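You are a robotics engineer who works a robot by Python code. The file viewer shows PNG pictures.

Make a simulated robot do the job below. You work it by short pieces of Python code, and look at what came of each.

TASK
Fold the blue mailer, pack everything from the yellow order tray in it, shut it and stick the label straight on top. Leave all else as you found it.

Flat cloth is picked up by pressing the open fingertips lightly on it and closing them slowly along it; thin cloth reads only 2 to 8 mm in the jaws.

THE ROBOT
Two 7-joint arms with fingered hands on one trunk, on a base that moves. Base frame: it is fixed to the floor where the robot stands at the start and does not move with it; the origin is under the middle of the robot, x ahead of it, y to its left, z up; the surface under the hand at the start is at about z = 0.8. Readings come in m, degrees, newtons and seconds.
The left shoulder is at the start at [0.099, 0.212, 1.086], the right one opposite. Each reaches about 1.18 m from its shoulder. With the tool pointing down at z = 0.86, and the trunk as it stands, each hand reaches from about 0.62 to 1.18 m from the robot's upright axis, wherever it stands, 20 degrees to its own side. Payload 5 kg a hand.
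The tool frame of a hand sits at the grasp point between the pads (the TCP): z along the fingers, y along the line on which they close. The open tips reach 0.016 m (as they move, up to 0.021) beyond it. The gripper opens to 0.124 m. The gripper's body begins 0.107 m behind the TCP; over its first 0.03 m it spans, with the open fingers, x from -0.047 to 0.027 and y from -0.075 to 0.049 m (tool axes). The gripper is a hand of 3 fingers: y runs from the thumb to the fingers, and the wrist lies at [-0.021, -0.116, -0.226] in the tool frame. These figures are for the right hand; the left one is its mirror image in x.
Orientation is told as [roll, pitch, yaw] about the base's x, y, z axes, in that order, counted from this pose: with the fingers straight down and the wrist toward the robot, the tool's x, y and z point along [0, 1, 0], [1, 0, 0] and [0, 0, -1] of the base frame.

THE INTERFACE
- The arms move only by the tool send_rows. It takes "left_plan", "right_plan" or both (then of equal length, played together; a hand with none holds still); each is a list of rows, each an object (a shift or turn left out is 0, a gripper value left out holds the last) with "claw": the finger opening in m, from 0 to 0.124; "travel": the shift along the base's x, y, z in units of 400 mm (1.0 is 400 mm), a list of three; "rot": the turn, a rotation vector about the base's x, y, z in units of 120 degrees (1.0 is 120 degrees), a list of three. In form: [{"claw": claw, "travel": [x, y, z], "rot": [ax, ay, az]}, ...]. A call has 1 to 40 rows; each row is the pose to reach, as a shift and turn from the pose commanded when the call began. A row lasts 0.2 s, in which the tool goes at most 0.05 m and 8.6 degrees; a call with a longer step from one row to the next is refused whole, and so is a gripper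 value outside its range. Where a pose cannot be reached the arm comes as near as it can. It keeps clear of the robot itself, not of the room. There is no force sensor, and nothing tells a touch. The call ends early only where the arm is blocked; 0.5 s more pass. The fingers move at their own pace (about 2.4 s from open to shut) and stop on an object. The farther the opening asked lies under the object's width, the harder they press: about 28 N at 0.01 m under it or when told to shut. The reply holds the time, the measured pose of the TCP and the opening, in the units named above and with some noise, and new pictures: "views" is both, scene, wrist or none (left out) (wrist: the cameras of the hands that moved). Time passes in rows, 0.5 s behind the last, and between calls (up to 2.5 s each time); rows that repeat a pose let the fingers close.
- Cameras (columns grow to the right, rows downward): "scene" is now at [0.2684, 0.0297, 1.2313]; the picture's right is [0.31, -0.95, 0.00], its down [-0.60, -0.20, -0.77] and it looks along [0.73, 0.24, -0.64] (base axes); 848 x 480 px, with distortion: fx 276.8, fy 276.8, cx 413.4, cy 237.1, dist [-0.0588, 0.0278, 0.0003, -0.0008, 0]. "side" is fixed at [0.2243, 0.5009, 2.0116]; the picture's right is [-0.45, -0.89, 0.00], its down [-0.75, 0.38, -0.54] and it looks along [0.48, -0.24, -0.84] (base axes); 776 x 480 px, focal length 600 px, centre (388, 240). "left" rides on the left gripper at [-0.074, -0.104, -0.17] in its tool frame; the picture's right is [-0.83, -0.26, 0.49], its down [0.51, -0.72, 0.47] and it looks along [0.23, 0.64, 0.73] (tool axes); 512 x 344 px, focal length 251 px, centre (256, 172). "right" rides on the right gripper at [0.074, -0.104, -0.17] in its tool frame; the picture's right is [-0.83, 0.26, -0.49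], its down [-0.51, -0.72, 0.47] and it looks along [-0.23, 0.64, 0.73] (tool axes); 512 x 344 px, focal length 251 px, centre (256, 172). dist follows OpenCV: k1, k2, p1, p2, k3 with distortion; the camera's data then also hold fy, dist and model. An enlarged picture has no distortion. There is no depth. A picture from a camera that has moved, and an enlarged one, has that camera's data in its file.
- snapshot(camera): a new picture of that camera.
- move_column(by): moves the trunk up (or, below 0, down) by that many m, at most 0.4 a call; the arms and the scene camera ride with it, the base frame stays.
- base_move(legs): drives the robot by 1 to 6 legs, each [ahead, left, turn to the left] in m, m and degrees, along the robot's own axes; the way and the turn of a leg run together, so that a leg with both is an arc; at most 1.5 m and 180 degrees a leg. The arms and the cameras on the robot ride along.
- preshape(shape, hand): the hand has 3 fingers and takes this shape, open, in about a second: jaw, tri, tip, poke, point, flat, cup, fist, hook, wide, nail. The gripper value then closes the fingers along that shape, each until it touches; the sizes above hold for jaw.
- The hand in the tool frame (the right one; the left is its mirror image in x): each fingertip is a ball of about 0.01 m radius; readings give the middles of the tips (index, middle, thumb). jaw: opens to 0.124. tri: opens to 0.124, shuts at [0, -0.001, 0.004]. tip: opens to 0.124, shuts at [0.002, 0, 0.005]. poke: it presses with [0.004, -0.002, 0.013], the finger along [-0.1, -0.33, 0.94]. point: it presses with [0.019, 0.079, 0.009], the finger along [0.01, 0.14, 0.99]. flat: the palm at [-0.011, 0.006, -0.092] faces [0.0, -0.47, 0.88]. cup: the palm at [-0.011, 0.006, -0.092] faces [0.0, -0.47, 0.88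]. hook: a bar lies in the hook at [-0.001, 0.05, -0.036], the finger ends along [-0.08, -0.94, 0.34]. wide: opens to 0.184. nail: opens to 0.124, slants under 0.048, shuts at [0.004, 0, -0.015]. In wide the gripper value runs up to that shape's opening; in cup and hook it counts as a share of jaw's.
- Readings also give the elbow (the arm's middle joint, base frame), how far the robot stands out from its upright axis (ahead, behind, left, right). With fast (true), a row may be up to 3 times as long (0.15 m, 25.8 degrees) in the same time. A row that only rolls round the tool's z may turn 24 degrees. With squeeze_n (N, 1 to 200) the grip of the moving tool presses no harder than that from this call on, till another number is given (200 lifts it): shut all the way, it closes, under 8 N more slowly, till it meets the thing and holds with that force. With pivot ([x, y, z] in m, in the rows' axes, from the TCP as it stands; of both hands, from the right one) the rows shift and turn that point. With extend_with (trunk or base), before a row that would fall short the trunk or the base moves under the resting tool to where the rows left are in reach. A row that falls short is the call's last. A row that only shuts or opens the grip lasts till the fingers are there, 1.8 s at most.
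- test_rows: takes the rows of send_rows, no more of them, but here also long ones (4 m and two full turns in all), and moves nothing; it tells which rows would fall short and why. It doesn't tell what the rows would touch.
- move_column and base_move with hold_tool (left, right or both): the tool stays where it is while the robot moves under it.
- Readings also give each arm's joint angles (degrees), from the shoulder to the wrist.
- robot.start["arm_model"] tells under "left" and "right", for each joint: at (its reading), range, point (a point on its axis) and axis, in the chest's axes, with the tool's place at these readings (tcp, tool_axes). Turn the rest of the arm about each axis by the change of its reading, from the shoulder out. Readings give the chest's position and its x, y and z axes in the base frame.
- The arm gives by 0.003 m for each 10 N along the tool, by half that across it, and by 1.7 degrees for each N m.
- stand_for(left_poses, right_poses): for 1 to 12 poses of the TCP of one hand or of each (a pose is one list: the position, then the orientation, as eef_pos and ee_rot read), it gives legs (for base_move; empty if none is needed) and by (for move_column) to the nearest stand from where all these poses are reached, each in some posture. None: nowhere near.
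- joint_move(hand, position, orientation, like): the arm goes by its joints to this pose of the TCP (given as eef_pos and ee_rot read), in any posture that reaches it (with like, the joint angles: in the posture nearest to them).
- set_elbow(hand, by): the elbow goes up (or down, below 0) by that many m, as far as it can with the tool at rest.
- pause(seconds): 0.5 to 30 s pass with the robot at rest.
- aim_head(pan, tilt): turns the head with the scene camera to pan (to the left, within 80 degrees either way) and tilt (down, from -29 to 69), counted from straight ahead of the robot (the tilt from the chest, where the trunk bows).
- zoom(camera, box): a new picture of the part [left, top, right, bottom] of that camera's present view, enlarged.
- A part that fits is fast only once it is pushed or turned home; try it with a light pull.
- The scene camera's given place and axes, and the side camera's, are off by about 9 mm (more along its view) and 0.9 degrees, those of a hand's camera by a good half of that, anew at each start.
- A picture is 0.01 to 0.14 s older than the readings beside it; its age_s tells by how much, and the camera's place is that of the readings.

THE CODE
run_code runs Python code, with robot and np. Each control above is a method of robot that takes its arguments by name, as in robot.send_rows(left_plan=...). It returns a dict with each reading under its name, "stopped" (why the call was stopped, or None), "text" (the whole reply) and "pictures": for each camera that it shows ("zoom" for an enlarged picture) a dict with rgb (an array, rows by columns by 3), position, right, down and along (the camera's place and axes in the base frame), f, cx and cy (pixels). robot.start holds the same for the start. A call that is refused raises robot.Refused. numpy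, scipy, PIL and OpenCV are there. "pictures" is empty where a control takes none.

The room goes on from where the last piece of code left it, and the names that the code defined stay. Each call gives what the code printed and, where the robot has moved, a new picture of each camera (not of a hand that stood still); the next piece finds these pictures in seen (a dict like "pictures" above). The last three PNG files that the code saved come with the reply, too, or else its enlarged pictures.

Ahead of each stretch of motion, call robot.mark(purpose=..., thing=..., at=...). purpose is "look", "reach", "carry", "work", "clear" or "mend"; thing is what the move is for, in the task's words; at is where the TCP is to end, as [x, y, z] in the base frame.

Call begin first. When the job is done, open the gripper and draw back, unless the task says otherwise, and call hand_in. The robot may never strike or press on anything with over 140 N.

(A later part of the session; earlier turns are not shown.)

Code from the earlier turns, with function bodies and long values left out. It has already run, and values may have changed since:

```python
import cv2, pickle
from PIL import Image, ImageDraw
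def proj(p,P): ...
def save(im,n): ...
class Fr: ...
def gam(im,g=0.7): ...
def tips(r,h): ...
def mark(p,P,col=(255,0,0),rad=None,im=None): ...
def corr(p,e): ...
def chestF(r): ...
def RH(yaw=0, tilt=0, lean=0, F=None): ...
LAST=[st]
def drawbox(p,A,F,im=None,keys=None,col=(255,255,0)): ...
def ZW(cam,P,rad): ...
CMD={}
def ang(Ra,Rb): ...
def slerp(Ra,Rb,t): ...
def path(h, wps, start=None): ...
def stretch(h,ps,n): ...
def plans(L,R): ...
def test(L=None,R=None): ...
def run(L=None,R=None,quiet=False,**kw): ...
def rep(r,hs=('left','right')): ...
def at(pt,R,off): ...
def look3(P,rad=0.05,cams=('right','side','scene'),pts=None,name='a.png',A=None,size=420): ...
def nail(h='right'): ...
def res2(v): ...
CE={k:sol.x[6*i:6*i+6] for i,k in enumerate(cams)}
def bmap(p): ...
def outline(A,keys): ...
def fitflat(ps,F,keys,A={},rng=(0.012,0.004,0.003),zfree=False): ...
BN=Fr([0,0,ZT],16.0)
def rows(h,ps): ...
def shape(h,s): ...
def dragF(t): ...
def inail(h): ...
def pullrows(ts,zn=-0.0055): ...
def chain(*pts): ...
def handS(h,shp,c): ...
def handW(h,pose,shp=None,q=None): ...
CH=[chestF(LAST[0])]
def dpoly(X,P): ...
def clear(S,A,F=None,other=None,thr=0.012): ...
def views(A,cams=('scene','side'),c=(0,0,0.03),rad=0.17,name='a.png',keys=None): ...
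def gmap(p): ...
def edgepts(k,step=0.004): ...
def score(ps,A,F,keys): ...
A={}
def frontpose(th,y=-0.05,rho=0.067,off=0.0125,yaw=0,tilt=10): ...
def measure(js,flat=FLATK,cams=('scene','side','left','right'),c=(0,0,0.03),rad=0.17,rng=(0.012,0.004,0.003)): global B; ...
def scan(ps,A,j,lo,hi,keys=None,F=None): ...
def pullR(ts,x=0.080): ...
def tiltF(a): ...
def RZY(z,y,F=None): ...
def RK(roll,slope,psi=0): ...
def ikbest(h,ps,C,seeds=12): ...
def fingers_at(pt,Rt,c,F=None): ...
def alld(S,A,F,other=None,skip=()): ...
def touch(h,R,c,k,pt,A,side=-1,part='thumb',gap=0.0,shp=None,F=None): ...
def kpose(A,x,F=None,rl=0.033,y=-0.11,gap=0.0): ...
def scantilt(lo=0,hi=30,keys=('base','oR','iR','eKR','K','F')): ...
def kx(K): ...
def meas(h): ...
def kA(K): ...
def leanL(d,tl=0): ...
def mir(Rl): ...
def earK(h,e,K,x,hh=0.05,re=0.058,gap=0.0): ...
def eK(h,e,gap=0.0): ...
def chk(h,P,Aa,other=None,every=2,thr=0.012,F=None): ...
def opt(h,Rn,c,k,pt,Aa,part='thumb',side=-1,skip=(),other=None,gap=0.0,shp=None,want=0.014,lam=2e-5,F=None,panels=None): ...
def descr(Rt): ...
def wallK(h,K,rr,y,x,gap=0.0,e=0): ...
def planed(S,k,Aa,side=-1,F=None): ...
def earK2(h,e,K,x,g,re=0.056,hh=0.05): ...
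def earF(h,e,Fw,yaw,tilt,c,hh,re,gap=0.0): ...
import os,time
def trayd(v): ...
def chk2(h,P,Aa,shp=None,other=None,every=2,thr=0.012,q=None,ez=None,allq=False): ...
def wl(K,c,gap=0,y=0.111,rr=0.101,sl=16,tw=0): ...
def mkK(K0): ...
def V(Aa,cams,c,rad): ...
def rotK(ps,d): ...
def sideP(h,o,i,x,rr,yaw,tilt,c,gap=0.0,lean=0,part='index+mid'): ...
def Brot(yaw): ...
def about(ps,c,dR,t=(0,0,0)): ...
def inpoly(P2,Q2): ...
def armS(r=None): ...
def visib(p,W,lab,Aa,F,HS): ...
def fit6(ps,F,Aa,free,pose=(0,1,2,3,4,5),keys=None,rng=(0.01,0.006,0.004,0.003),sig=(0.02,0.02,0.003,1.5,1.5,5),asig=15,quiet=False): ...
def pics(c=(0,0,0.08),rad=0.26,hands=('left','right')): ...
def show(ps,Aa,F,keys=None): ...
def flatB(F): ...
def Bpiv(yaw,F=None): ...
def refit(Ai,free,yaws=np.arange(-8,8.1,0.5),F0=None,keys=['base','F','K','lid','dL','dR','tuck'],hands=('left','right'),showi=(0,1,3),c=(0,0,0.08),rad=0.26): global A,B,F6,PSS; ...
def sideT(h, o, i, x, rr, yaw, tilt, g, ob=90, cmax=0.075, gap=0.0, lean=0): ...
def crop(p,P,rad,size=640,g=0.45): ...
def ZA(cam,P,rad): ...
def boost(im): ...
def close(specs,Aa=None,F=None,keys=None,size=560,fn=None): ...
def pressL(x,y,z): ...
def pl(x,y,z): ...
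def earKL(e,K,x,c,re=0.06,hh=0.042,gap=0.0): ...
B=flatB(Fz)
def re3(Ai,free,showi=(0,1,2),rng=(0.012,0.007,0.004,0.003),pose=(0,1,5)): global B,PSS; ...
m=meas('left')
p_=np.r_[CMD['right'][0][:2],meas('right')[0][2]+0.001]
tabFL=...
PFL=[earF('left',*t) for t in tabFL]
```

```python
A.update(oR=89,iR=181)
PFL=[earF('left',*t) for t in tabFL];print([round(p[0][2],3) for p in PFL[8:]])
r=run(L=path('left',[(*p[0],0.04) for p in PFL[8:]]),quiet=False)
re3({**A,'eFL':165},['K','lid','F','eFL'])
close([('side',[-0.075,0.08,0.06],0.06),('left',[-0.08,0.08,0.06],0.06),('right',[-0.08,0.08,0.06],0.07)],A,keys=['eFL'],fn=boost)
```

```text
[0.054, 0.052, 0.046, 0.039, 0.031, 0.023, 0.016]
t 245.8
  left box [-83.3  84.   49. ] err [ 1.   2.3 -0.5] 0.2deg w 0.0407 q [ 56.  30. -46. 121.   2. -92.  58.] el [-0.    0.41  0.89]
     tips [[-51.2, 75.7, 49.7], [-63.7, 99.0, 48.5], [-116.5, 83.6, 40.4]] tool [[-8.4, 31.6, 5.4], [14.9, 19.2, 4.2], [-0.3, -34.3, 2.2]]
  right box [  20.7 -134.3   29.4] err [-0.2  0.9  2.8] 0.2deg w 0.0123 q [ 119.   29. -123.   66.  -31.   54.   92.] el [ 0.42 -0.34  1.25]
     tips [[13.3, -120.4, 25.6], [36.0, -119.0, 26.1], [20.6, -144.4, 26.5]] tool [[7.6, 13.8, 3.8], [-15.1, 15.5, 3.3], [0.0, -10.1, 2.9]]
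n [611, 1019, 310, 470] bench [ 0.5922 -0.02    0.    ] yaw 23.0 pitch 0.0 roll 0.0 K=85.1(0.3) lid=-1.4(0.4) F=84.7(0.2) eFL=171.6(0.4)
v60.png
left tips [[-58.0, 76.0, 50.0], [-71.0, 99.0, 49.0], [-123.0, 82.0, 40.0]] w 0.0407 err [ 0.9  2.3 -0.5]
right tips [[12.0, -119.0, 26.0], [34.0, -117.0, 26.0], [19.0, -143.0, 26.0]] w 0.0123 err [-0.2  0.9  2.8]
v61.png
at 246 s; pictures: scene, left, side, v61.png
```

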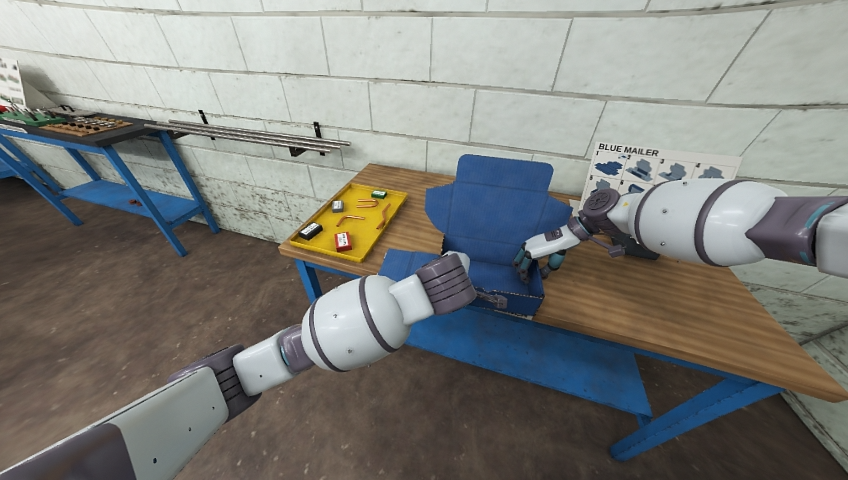

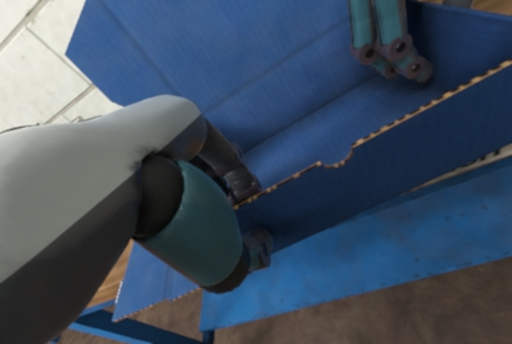

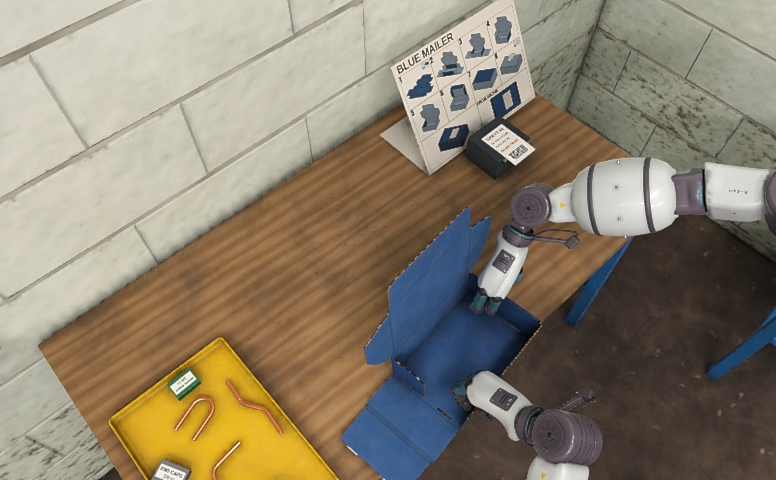

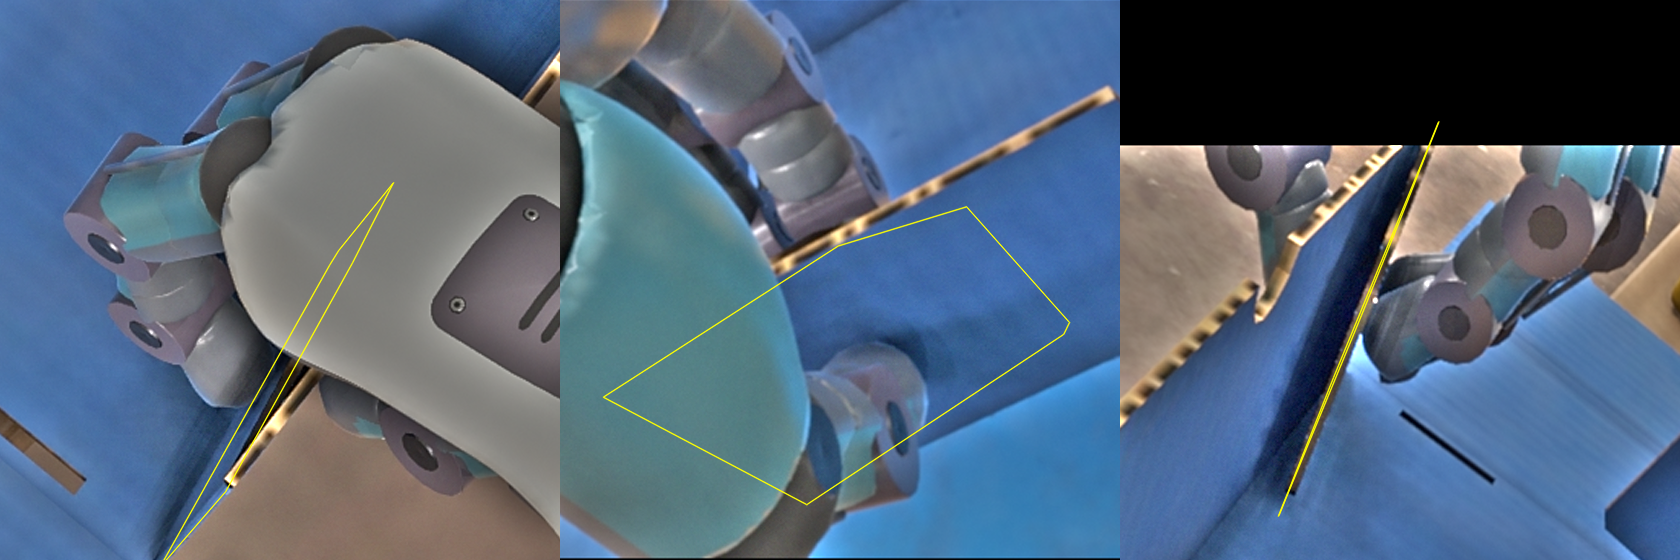

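```python
cur=CMD['left'];Rp=mir(RK(20,42,-38));off=Rp@np.array([0.015,0.0015,0.0035])
A.update(eFL=95)
wps=[(cur[0]+[0,0,0.008],cur[1],0.045,0.01),(cur[0]+[0,0,0.065],cur[1],0.05,0.03),(B.w([-0.07,0.0,0.135]),slerp(cur[1],Rp,0.5),0.02,0.04),(pl(-0.046,-0.09,0.118)[0],Rp,0.0,0.04),(pl(-0.045,-0.121,0.106)[0],Rp,0.0,0.03)]
PL=path('left',[(None,None,0.04,None)]+wps)
CH[0]=chestF(LAST[0]);othR=handW('right',meas('right'),'jaw',LAST[0]['right_joint angles'])
q=chk2('left',PL[5:],A,'jaw',othR,every=1)
robot.mark(purpose='clear',thing='left front ear of the mailer',at=list(map(float,wps[1][0])))
r=run(L=PL[:4],quiet=True)
robot.mark(purpose='reach',thing='top of the right inner wall',at=list(map(float,PL[-1][0])))
r=run(L=PL[4:],quiet=True)
re3({**A,'eFL':92},['K','lid','F','eFL','eKL'])
fs=sorted(os.listdir('pics'),key=lambda f:os.path.getmtime('pics/'+f));print(len(fs),fs[-12:])
im=Image.open('pics/'+fs[-1]);print(im.info)
```

```text
5 [ 51  11 -39 116 -13 -80  87] el0.83  index~palm:23 index~index2:25
6 [ 49   8 -39 114 -17 -77  93] el0.82  index~palm:15 index2~palm:23 index~index2:23 mid~index2:25 mid~palm:25
7 [ 50   6 -40 112 -18 -76  94] el0.82  index~palm:17 index2~palm:18 mid~palm:24 mid2~palm:25 mid~index2:26 mid2~index2:27 index~index2:28
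8 [ 50   5 -42 110 -19 -76  95] el0.83  index2~palm:17 index~palm:17 mid2~palm:22 index~thumb2:23 mid~palm:24 mid2~index2:26 mid~index2:28
n [760, 930, 261, 193] bench [ 0.5888 -0.0198  0.    ] yaw 23.8 pitch 0.0 roll 0.0 K=85.2(0.3) lid=-1.7(0.3) F=85.9(0.2) eFL=94.4(0.4) eKL=90.3(0.4)
v62.png
left tips [[-34.0, -136.0, 124.0], [-44.0, -121.0, 109.0], [-47.0, -134.0, 119.0]] w 0.0003 err [-0.5 -0.8  2.1]
right tips [[12.0, -120.0, 24.0], [35.0, -119.0, 26.0], [21.0, -145.0, 26.0]] w 0.013 err [-1.1  1.8  1.4]
2682 ['683_scene.png', '1080_scene.png', '664_side.png', '363_scene.json', '287_side.json', '031_zoom.png', '453_scene.json', '935_zoom.json', '1003_side.png', '835_right.png', '928_side.png', '924_side.png']
{}
at 255 s; pictures: scene, left, side
```

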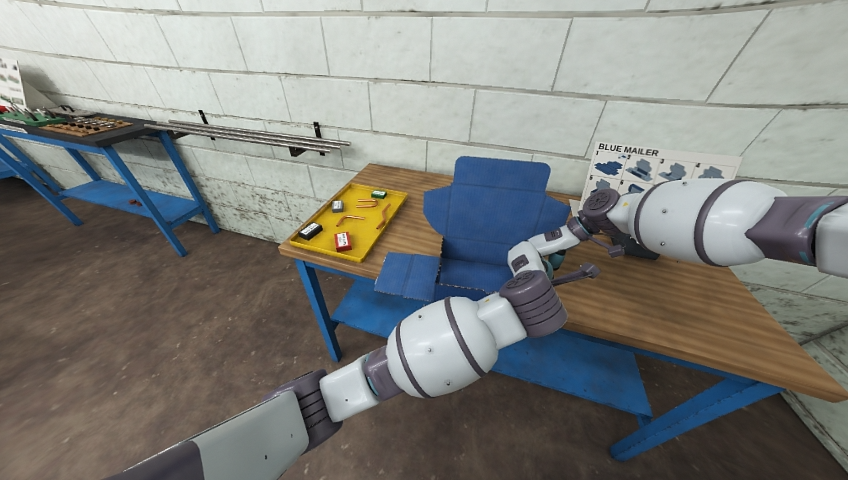

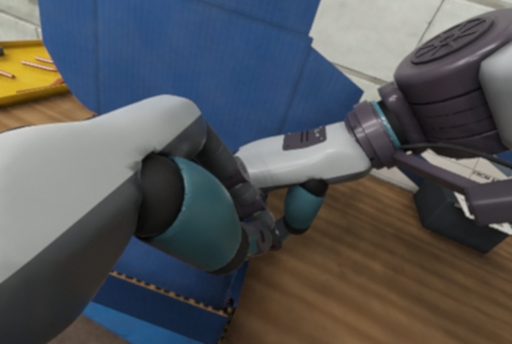

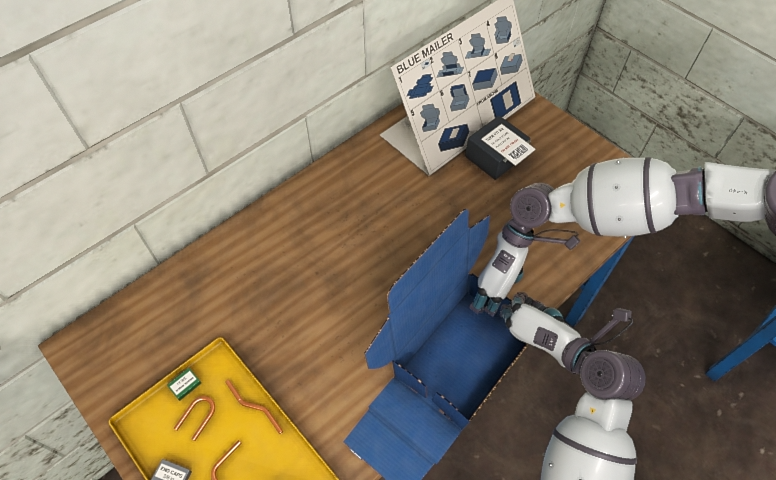

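```python
print(r['text']);import json
fs=[f for f in os.listdir('pics') if f.endswith('.json')];fs.sort(key=lambda f:int(f.split('_')[0]));print(fs[-5:]);print(open('pics/'+fs[-1]).read()[:700])
```

```text
t: 255.3
left_eef_pos: [0.5847, 0.007, 0.9234]
left_ee_rot: [-47.5, -7.5, 54.3]
left_gripper_width: 0.0003
left_shape: jaw
left_fingertips: [[-0.0083, 0.0052, 0.0052], [0.0153, 0.002, 0.0025], [-0.0003, -0.0063, 0.0017]]
left_joint angles: [56.0, 10.9, -48.8, 110.6, -16.0, -78.7, 103.6]
left_elbow: [0.0598, 0.2708, 0.8524]
right_eef_pos: [0.6432, 0.0299, 0.8302]
right_ee_rot: [0.1, -0.1, 113.8]
right_gripper_width: 0.013
right_shape: jaw
right_fingertips: [[0.0078, 0.0131, 0.0037], [-0.0149, 0.0138, 0.0016], [-0.0013, -0.0119, 0.0017]]
right_joint angles: [118.6, 28.6, -122.7, 65.9, -31.1, 53.6, 91.6]
right_elbow: [0.4226, -0.3403, 1.2535]
left joints allow a turn about the tool's z of: [360.0, -80.0]
trunk travel left (down, up): [-0.445, 0.119]
robot x, y, heading: [-0.1769, -0.0854, 16.2]
stands out: [0.914, 0.26, 0.359, 0.51]
chest position: [-0.1268, -0.0713, 1.2604]
chest axes: [[0.8624, 0.2491, -0.4407], [-0.2775, 0.9607, 0.0002], [0.4234, 0.1221, 0.8977]]
head pan, tilt: [18.2, 39.4]
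['1187_right.json', '1188_scene.json', '1188_right.json', '1188_side.json', '1188_left.json']
{"position": [0.4493, -0.0482, 1.0766], "right": [0.5771, -0.7798, 0.2426], "down": [-0.3614, -0.5103, -0.7804], "along": [0.7323, 0.3628, -0.5763], "f": 251.1, "cx": 256.0, "cy": 172.0, "age_s": 0.021}
at 255 s; pictures: none, as the robot has not moved
```

```python
def loadp(n,cam):
    j=json.load(open('pics/%s.json'%n));p={k:np.array(v) if isinstance(v,list) else v for k,v in j.items()};p['rgb']=np.array(Image.open('pics/%s.png'%n).convert('RGB'));return corr(p,CE[cam])
L_=[]
for f in fs:
    if 'zoom' in f:
        j=json.load(open('pics/'+f))
        if int(f.split('_')[0])>800 and np.linalg.norm(np.array(j['position'])-[0.45,-0.05,1.065])<0.04: L_.append(f[:-5]);print(f,np.round(j['position'],4),round(j['f']))
def rectX(p,F,x,yr,zr,s=0.00005):
    ys=np.arange(yr[1],yr[0],-s);zs=np.arange(zr[1],zr[0],-s);Z_,Y_=np.meshgrid(zs,ys,indexing='ij')
    uv=proj(p,F.w(np.stack([np.full(Z_.size,x),Y_.ravel(),Z_.ravel()],1))).astype(np.float32)
    im=cv2.remap(gam(p['rgb'],0.5),uv[:,0].reshape(Z_.shape)-.5,uv[:,1].reshape(Z_.shape)-.5,cv2.INTER_CUBIC)
    for z in np.arange(np.ceil(zr[0]/0.002)*0.002,zr[1],0.002):
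        k=int((zr[1]-z)/s);cv2.line(im,(0,k),(im.shape[1],k),(255,255,255),1) if round(z*1000)%10==0 else cv2.line(im,(0,k),(14,k),(255,255,255),1);cv2.putText(im,'%d'%round(z*1000),(16,k+4),0,0.35,(255,255,0),1)
    return im
Ba=Fr(BN.w([0.5867,-0.0217,0]),24.75)
pn=ZA('left',B.w([-0.08,-0.128,0.075]),0.02)
ims=[rectX(loadp(n,'left'),Ba,-0.083,(-0.138,-0.12),(0.066,0.092)) for n in L_[-8:]]+[rectX(pn,B,-0.083,(-0.138,-0.12),(0.066,0.092))]
ims+= [ims[0]*0]*(10-len(ims))
save(np.vstack([np.hstack(ims[:5]),np.hstack(ims[5:])]),'w3.png')
close([('side',[-0.01,-0.11,0.13],0.07),('right',[-0.02,-0.12,0.11],0.06),('left',[-0.01,-0.11,0.13],0.06)],None)
```

```text
968_zoom.json [ 0.451  -0.069   1.0729] 989
975_zoom.json [ 0.4549 -0.0555  1.0604] 1063
994_zoom.json [ 0.4549 -0.0555  1.0604] 1248
1010_zoom.json [ 0.4549 -0.0555  1.0604] 1299
1019_zoom.json [ 0.4548 -0.0554  1.0602] 1213
1033_zoom.json [ 0.457  -0.0568  1.0785] 1270
1056_zoom.json [ 0.4568 -0.0597  1.0602] 1213
v63.png
at 255 s; pictures: w3.png, v63.png
```

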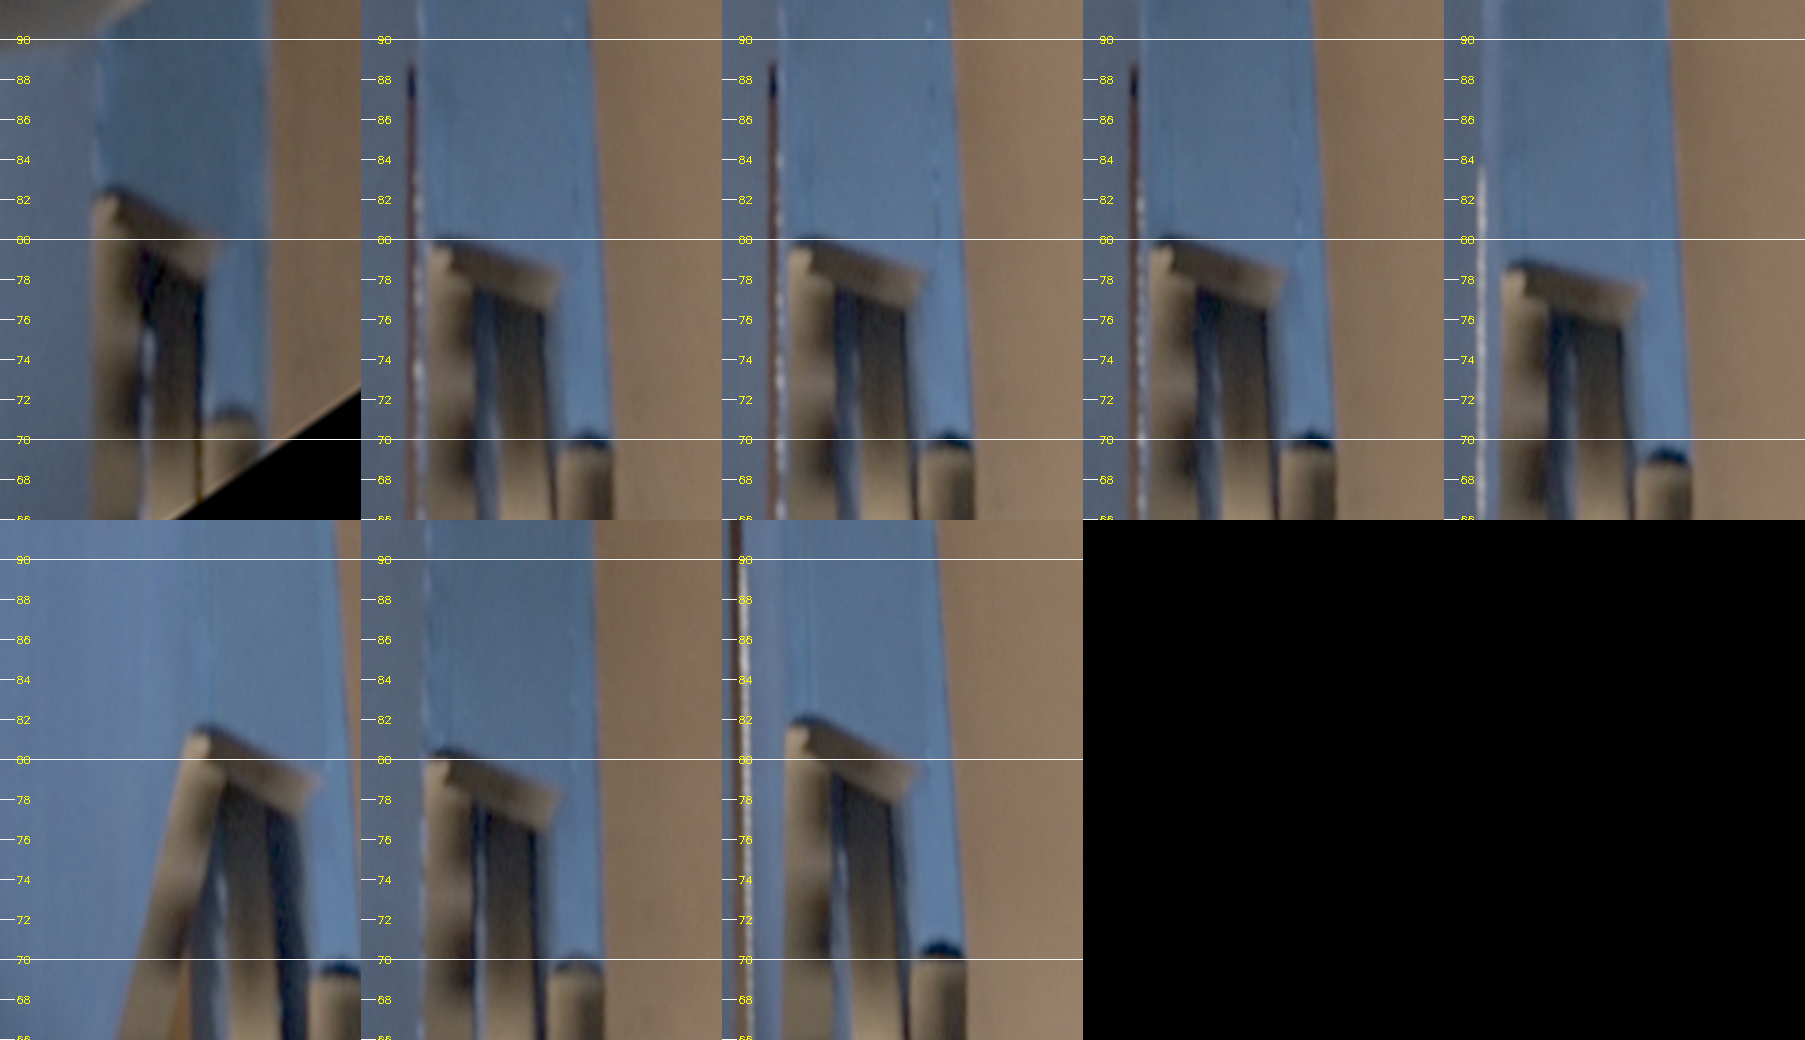

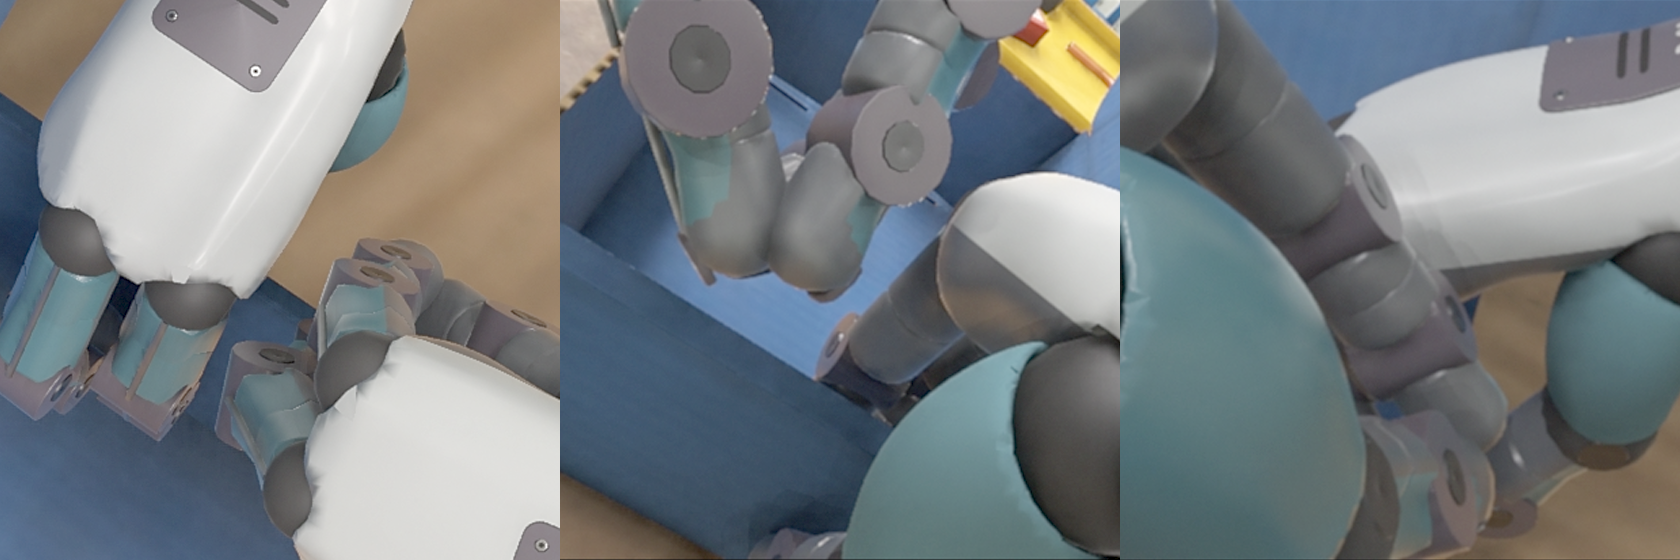

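```python
off=tips(LAST[0],'left')[1]-np.array(LAST[0]['left_eef_pos'])
robot.mark(purpose='work',thing='top of the right inner wall',at=list(map(float,pl(-0.055,-0.122,0.088)[0])))
r=run(L=path('left',[(*pl(-0.055,-0.1225,0.098),0.008),(*pl(-0.055,-0.1225,0.079),0.005)]),R=[[CMD['right'][0]+[0,0,-0.002],CMD['right'][1],0.0]])
def spine(cam='left',F=None):
    F=F or B;pn=ZA(cam,F.w([-0.08,-0.128,0.075]),0.02);return rectX(pn,F,-0.083,(-0.14,-0.116),(0.066,0.092))
PSS=pics();Fz,Az=fit6(PSS,B,A,['K','lid','F'],pose=(0,1,5),rng=(0.006,0.003))
W=B.w([-0.06,-0.128,0.085]);qr=crop(ZA('right',W,0.04),W,0.04,520)
save(np.hstack([spine(),mark(qr,tips(LAST[0],'left'),rad=0.01,im=boost(qr['rgb']))]),'w4.png')
```

```text
t 256.7
  left box [ -54.8 -128.1   99.3] err [-1.   3.6  7.7] 0.4deg w 0.0003 q [ 54.  11. -50. 110. -18. -77. 105.] el [0.04 0.27 0.84]
     tips [[-46.0, -132.4, 101.8], [-56.7, -120.1, 87.2], [-58.9, -133.0, 97.0]] tool [[-6.8, 5.7, 4.9], [14.4, 0.8, 2.4], [-0.3, -6.2, 2.6]]
  right box [  19.4 -133.6   28.3] err [-1.6  0.9  3.7] 0.2deg w 0.0131 q [ 118.   29. -123.   66.  -31.   54.   91.] el [ 0.43 -0.34  1.25]
     tips [[11.6, -122.4, 25.1], [34.8, -120.9, 26.6], [20.5, -144.9, 26.4]] tool [[7.8, 11.2, 3.2], [-15.4, 12.7, 1.7], [-1.2, -11.3, 1.9]]
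n [355, 767, 249, 273] bench [ 0.5905 -0.0221  0.    ] yaw 23.2 pitch 0.0 roll 0.0 K=86.0(0.3) lid=-3.0(0.4) F=85.2(0.2)
at 257 s; pictures: scene, left, side, w4.png
```

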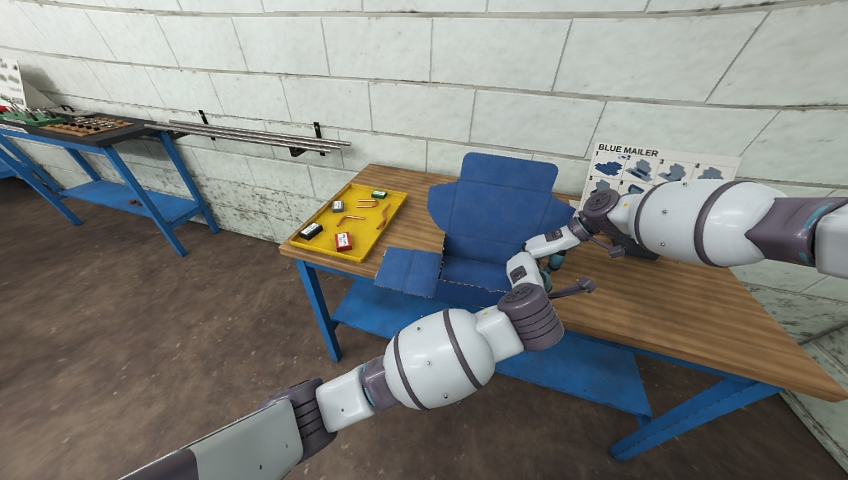

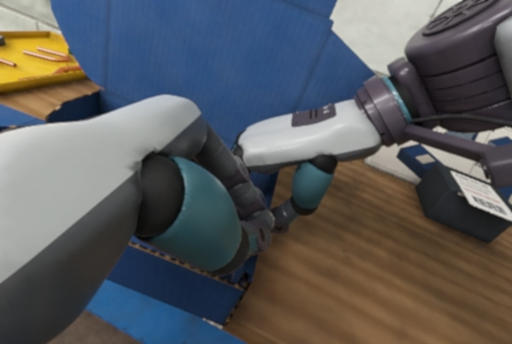

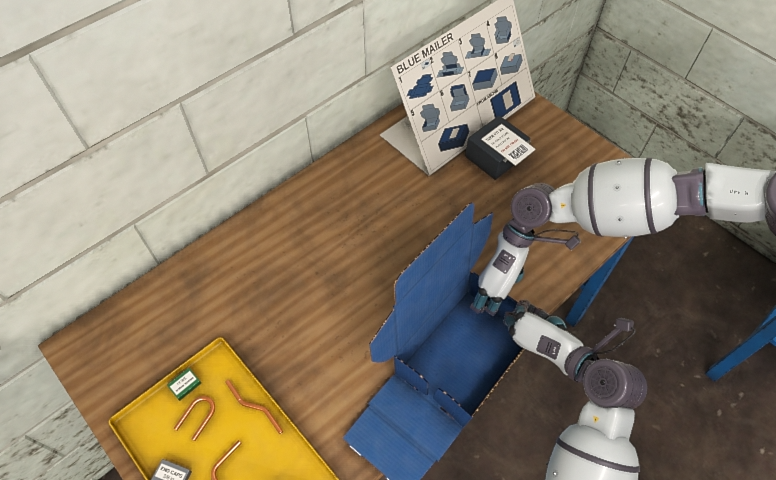

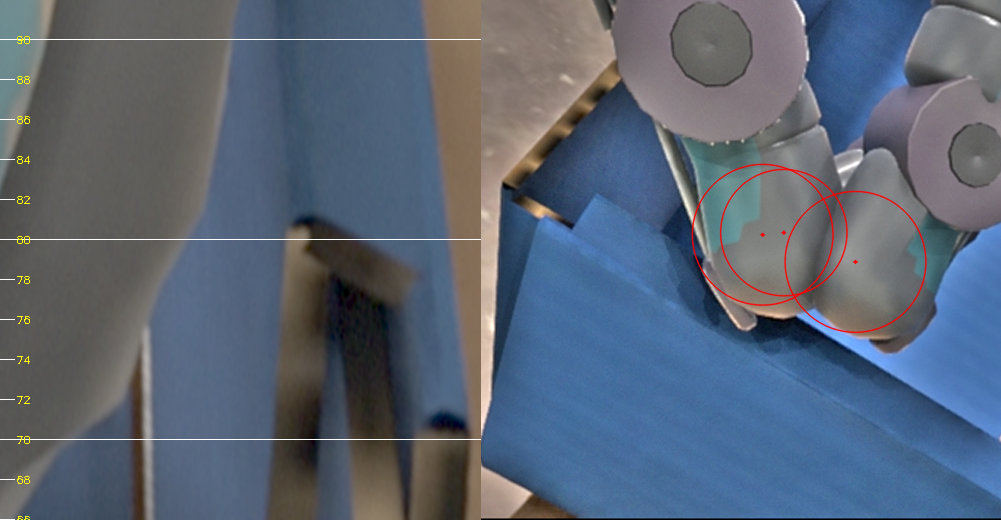

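View /workdir/runs/start0/w4.png

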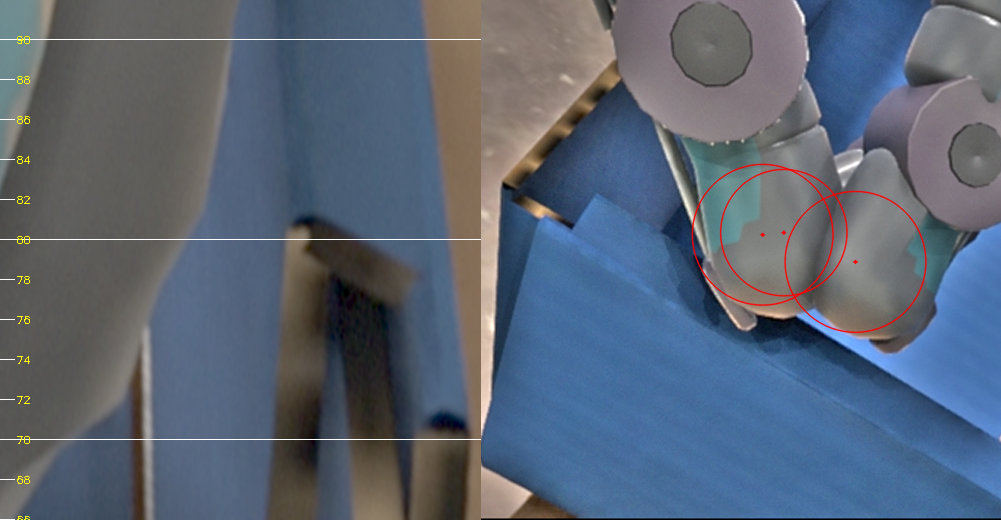

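```python
cur=CMD['left'];Rq=RH(0,22,0,B);cq=0.095;it=handS('left','jaw',cq)['index'][0,:3]
def pq(x,y,z): return [B.w([x,y,z])-Rq@it,Rq,cq]
tg=pq(-0.042,-0.1265,0.104)
wps=[(cur[0]+B.d([0,0.003,0.022]),cur[1],0.0,0.012),(B.w([-0.075,-0.12,0.135]),slerp(cur[1],Rq,0.45),0.04,0.03),(tg[0]+[0,0,0.022],Rq,cq,0.03),(*tg,0.02)]
PL=path('left',wps);print(len(PL),np.round(B.l(tg[0])*1000))
q=chk2('left',PL[2:]+[pq(-0.042,-0.1265,0.088)],A,'jaw',othR,every=1)
z=robot.test_rows(left_plan=rows('left',PL));print(z['text'][:100])
robot.mark(purpose='mend',thing='top of the right inner wall',at=list(map(float,tg[0])))
r=run(L=PL,quiet=True)
re3({**A,'K':84.5,'lid':-0.5,'F':86},['K','lid','F'])
W=B.w([-0.06,-0.128,0.09]);qr=crop(ZA('right',W,0.04),W,0.04,520);ql=crop(ZA('left',W,0.04),W,0.04,520)
save(np.hstack([spine()]+[mark(q_,tips(LAST[0],'left'),rad=0.01,im=drawbox(q_,A,B,boost(q_['rgb']),keys=['sR'])) for q_ in(qr,ql)]),'w5.png')
```

```text
12 [ -97. -118.   87.]
0 [ 56  11 -49 112 -16 -82  98] el0.85  index2~palm:30 index~palm:30
6 [ 58   6 -52 112 -21 -94  60] el0.86  mid~palm:29
7 [ 57   4 -52 111 -23 -95  53] el0.85  mid~palm:28
8 [ 54   3 -50 111 -26 -93  51] el0.84  mid~palm:29
10 [ 50   2 -48 109 -29 -89  50] el0.83  index-iR:-3 index-sR:-2 index-eFR:-1 index-oR:-0
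every row is in reach
left fingertips at the last pose, as now bent (base frame): [[0.54, -0.007, 0.
n [752, 1042, 363, 273] bench [ 0.5873 -0.0211  0.    ] yaw 24.6 pitch 0.0 roll 0.0 K=84.3(0.2) lid=-0.4(0.3) F=86.2(0.2)
v64.png
left tips [[-46.0, -125.0, 100.0], [-47.0, -100.0, 99.0], [-144.0, -116.0, 63.0]] w 0.0821 err [ 0.6 -0.4 -1.5]
right tips [[12.0, -120.0, 25.0], [35.0, -119.0, 26.0], [21.0, -143.0, 25.0]] w 0.0135 err [-0.9  2.2  3.3]
at 260 s; pictures: scene, left, side, w5.png
```

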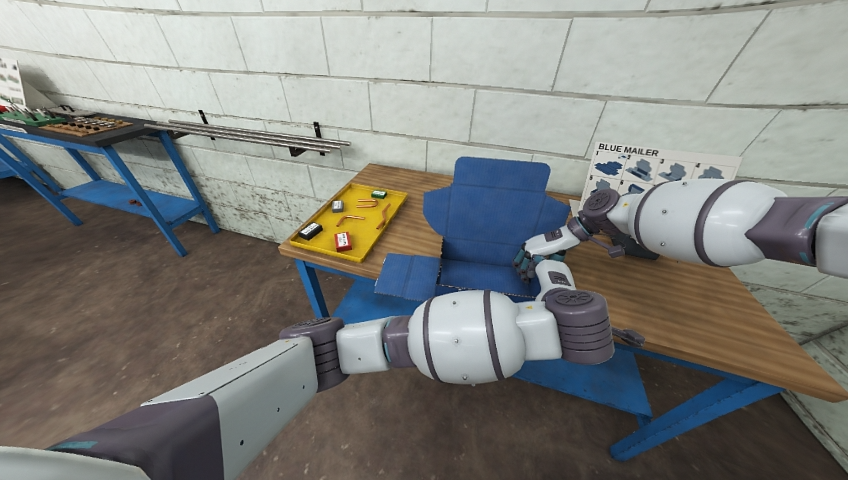

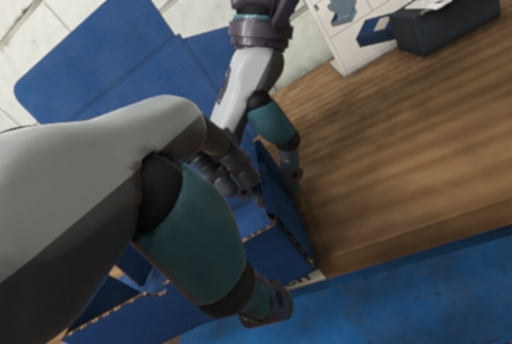

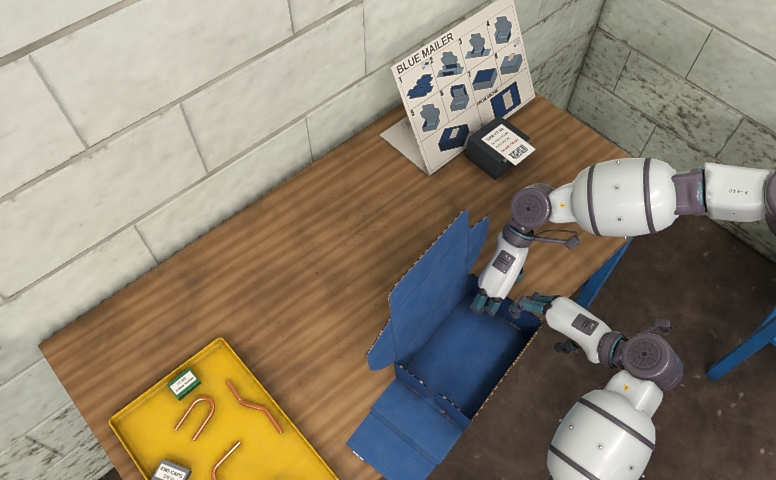

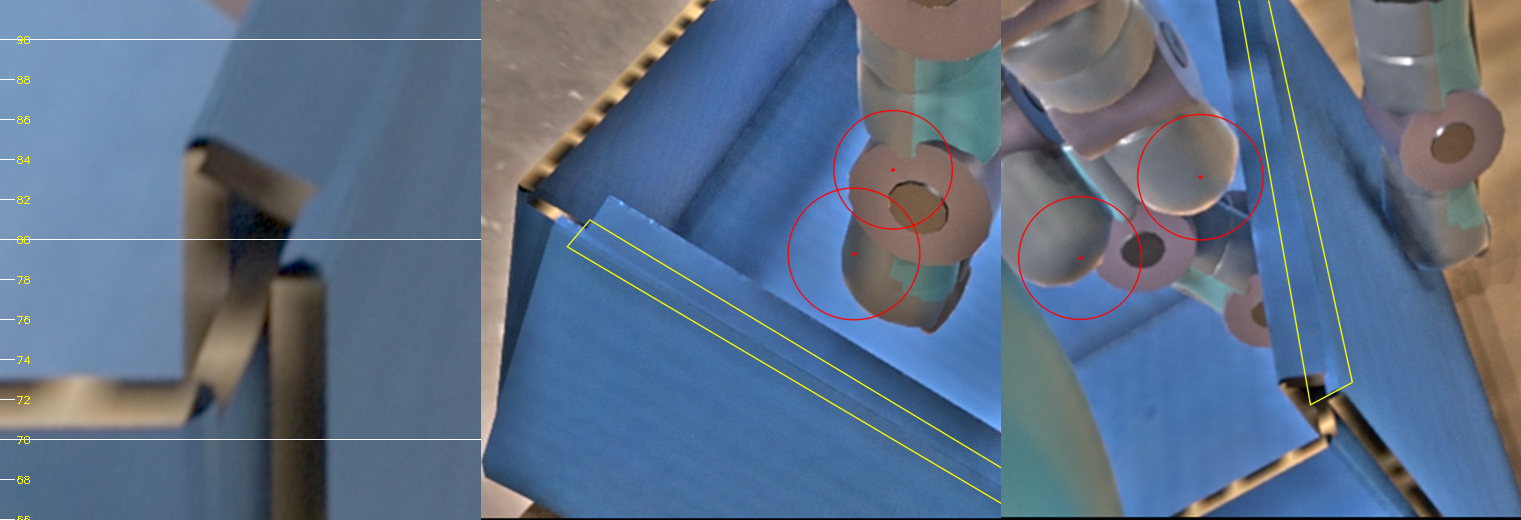

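View /workdir/runs/start0/w5.png

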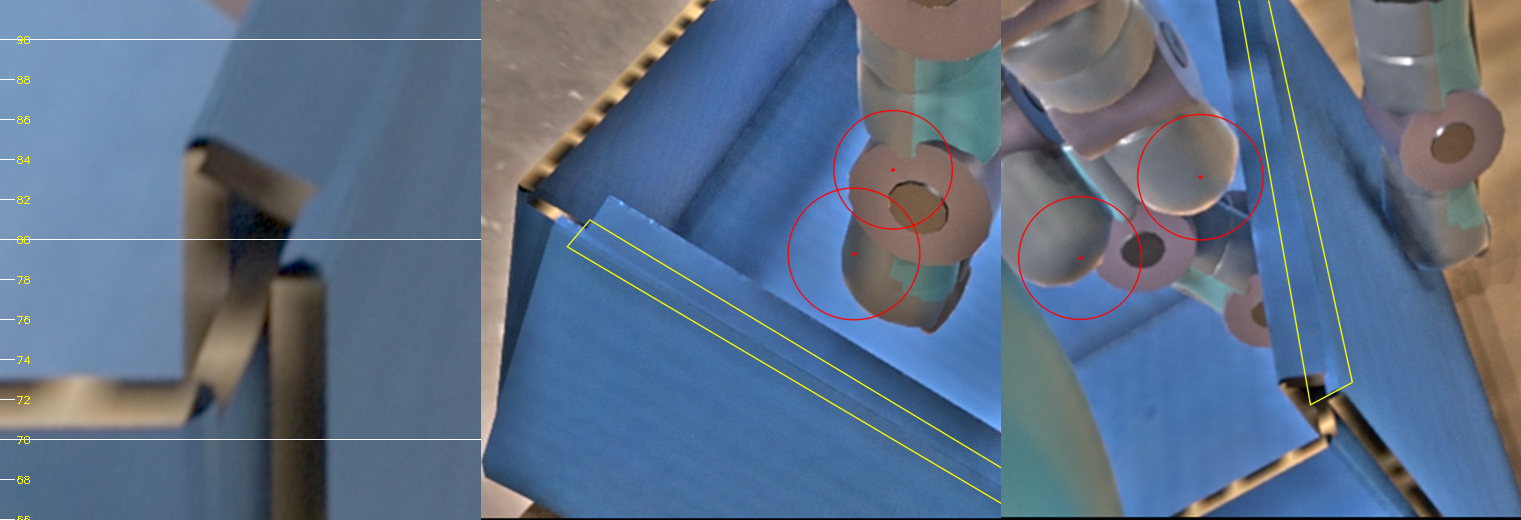

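```python
robot.mark(purpose='work',thing='top of the right inner wall',at=list(map(float,pq(-0.042,-0.126,0.088)[0])))
r=run(L=path('left',[(*pq(-0.042,-0.1265,0.095),0.01),(*pq(-0.042,-0.1265,0.08),0.004)]))
def chkspine(n):
    PSS=pics();Fz,Az=fit6(PSS,B,A,['K','lid','F'],pose=(0,1,5),rng=(0.006,0.003))
    W=B.w([-0.06,-0.128,0.09]);qr=crop(ZA('right',W,0.04),W,0.04,520);ql=crop(ZA('left',W,0.04),W,0.04,520);W=B.w([-0.046,-0.127,0]);qs=crop(ZA('side',W,0.04),W,0.04,520)
    save(np.hstack([spine()]+[boost(q_['rgb']) for q_ in(qr,ql,qs)]),n)
chkspine('w6.png')
```

```text
t 261.5
  left box [ -97.8 -118.8   69.9] err [-1.  -1.6  7.3] 2.0deg w 0.0939 q [ 68.  13. -68. 109. -15. -96.  72.] el [0.12 0.3  0.91]
     tips [[-40.0, -126.5, 91.0], [-43.3, -102.7, 88.1], [-150.7, -118.7, 43.8]] tool [[-7.6, 61.4, 4.1], [16.2, 57.2, 5.1], [0.1, -58.9, 2.6]]
  right box [  19.8 -131.6   28.2] err [-1.   2.1  3.6] 0.1deg w 0.0123 q [ 118.   29. -123.   66.  -31.   54.   92.] el [ 0.43 -0.34  1.25]
     tips [[12.1, -120.2, 25.0], [35.3, -119.1, 26.5], [20.4, -142.9, 25.4]] tool [[7.8, 11.2, 3.2], [-15.4, 12.7, 1.7], [-0.8, -11.3, 2.8]]
n [823, 1020, 328, 285] bench [ 0.5875 -0.0215  0.    ] yaw 24.6 pitch 0.0 roll 0.0 K=84.4(0.2) lid=-0.4(0.3) F=86.1(0.2)
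at 261 s; pictures: scene, left, side
```

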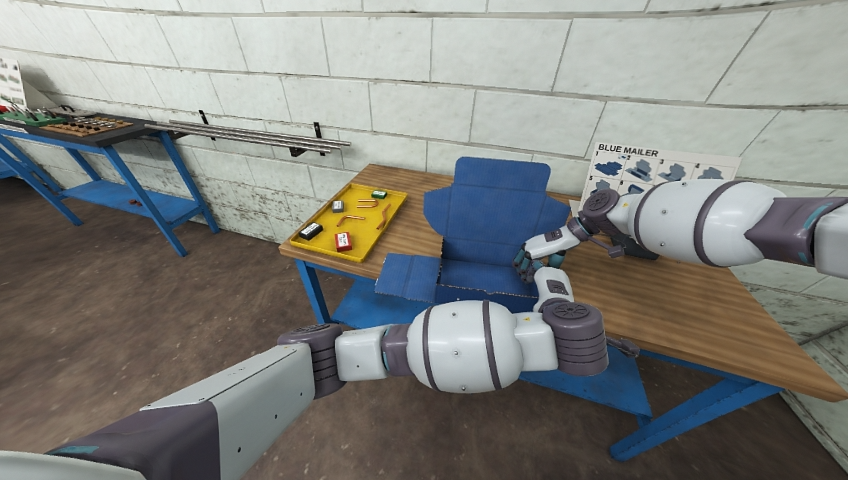

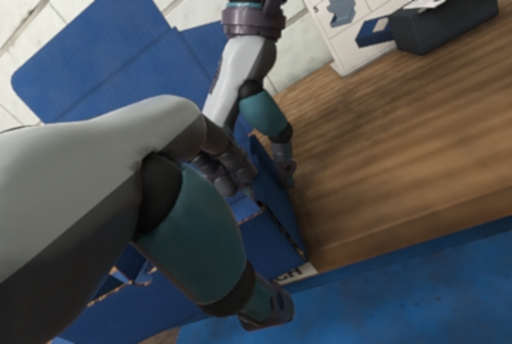

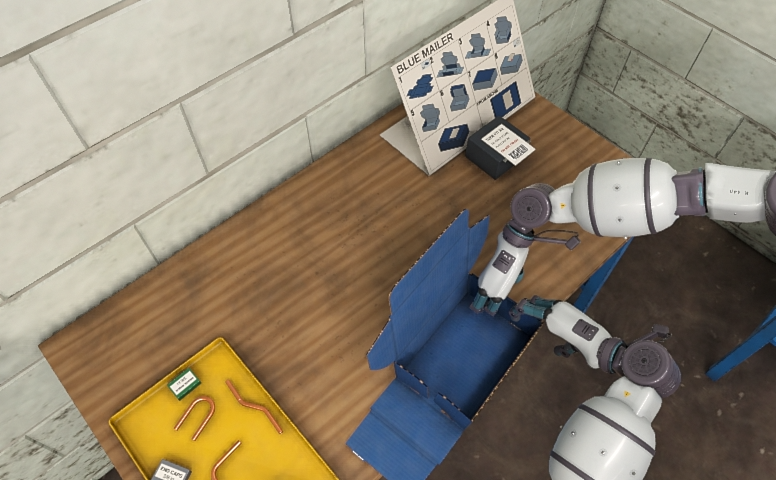

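View /workdir/runs/start0/w6.png

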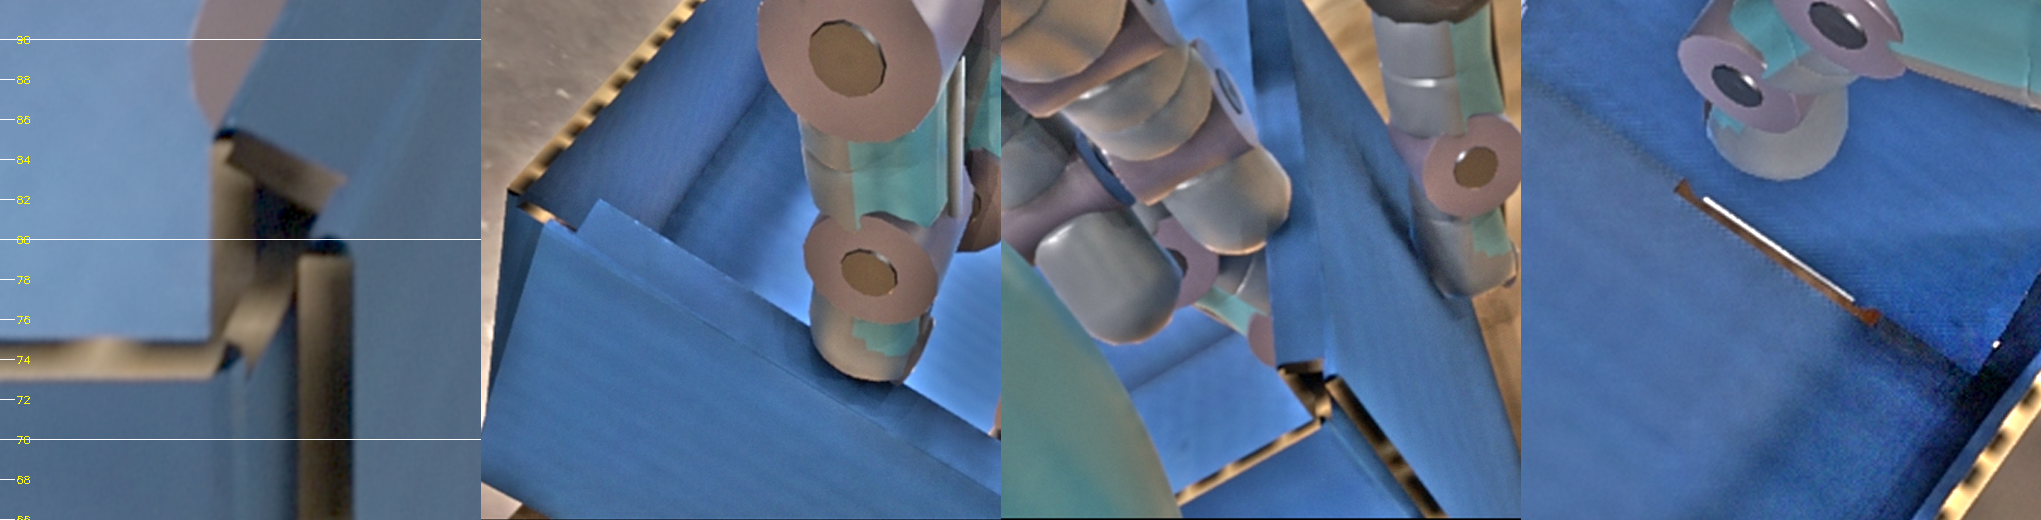

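```python
r=run(R=[[CMD['right'][0]+[0,0,0.001],CMD['right'][1],0.0]],squeeze_n=5,quiet=True)
s1=spine()
r=run(L=path('left',[(*pq(-0.043,-0.1265,0.070),0.004)]))
chkspine('w7.png');save(np.hstack([s1,np.array(Image.open('w7.png'))]),'w7.png')
```

```text
t 263.6
  left box [ -97.8 -116.1   66.3] err [ 0.1  1.1 13.7] 3.3deg w 0.0943 q [ 68.  13. -68. 109. -17. -96.  73.] el [0.12 0.3  0.9 ]
     tips [[-40.8, -124.6, 88.5], [-43.7, -100.1, 85.7], [-150.0, -115.9, 39.0]] tool [[-8.3, 61.0, 4.2], [16.2, 57.2, 5.1], [0.1, -58.9, 2.6]]
  right box [  19.8 -132.8   27.4] err [-0.9  0.9  1.8] 0.1deg w 0.0113 q [ 118.   28. -123.   66.  -31.   54.   91.] el [ 0.43 -0.34  1.25]
     tips [[11.1, -118.3, 23.7], [36.5, -118.7, 23.1], [21.3, -145.5, 24.1]] tool [[8.9, 14.4, 3.7], [-16.5, 14.3, 4.2], [-1.6, -12.7, 3.3]]
n [813, 1034, 341, 295] bench [ 0.5877 -0.0216  0.    ] yaw 24.5 pitch 0.0 roll 0.0 K=85.1(0.2) lid=-0.6(0.3) F=86.4(0.2)
at 264 s; pictures: scene, left, side
```

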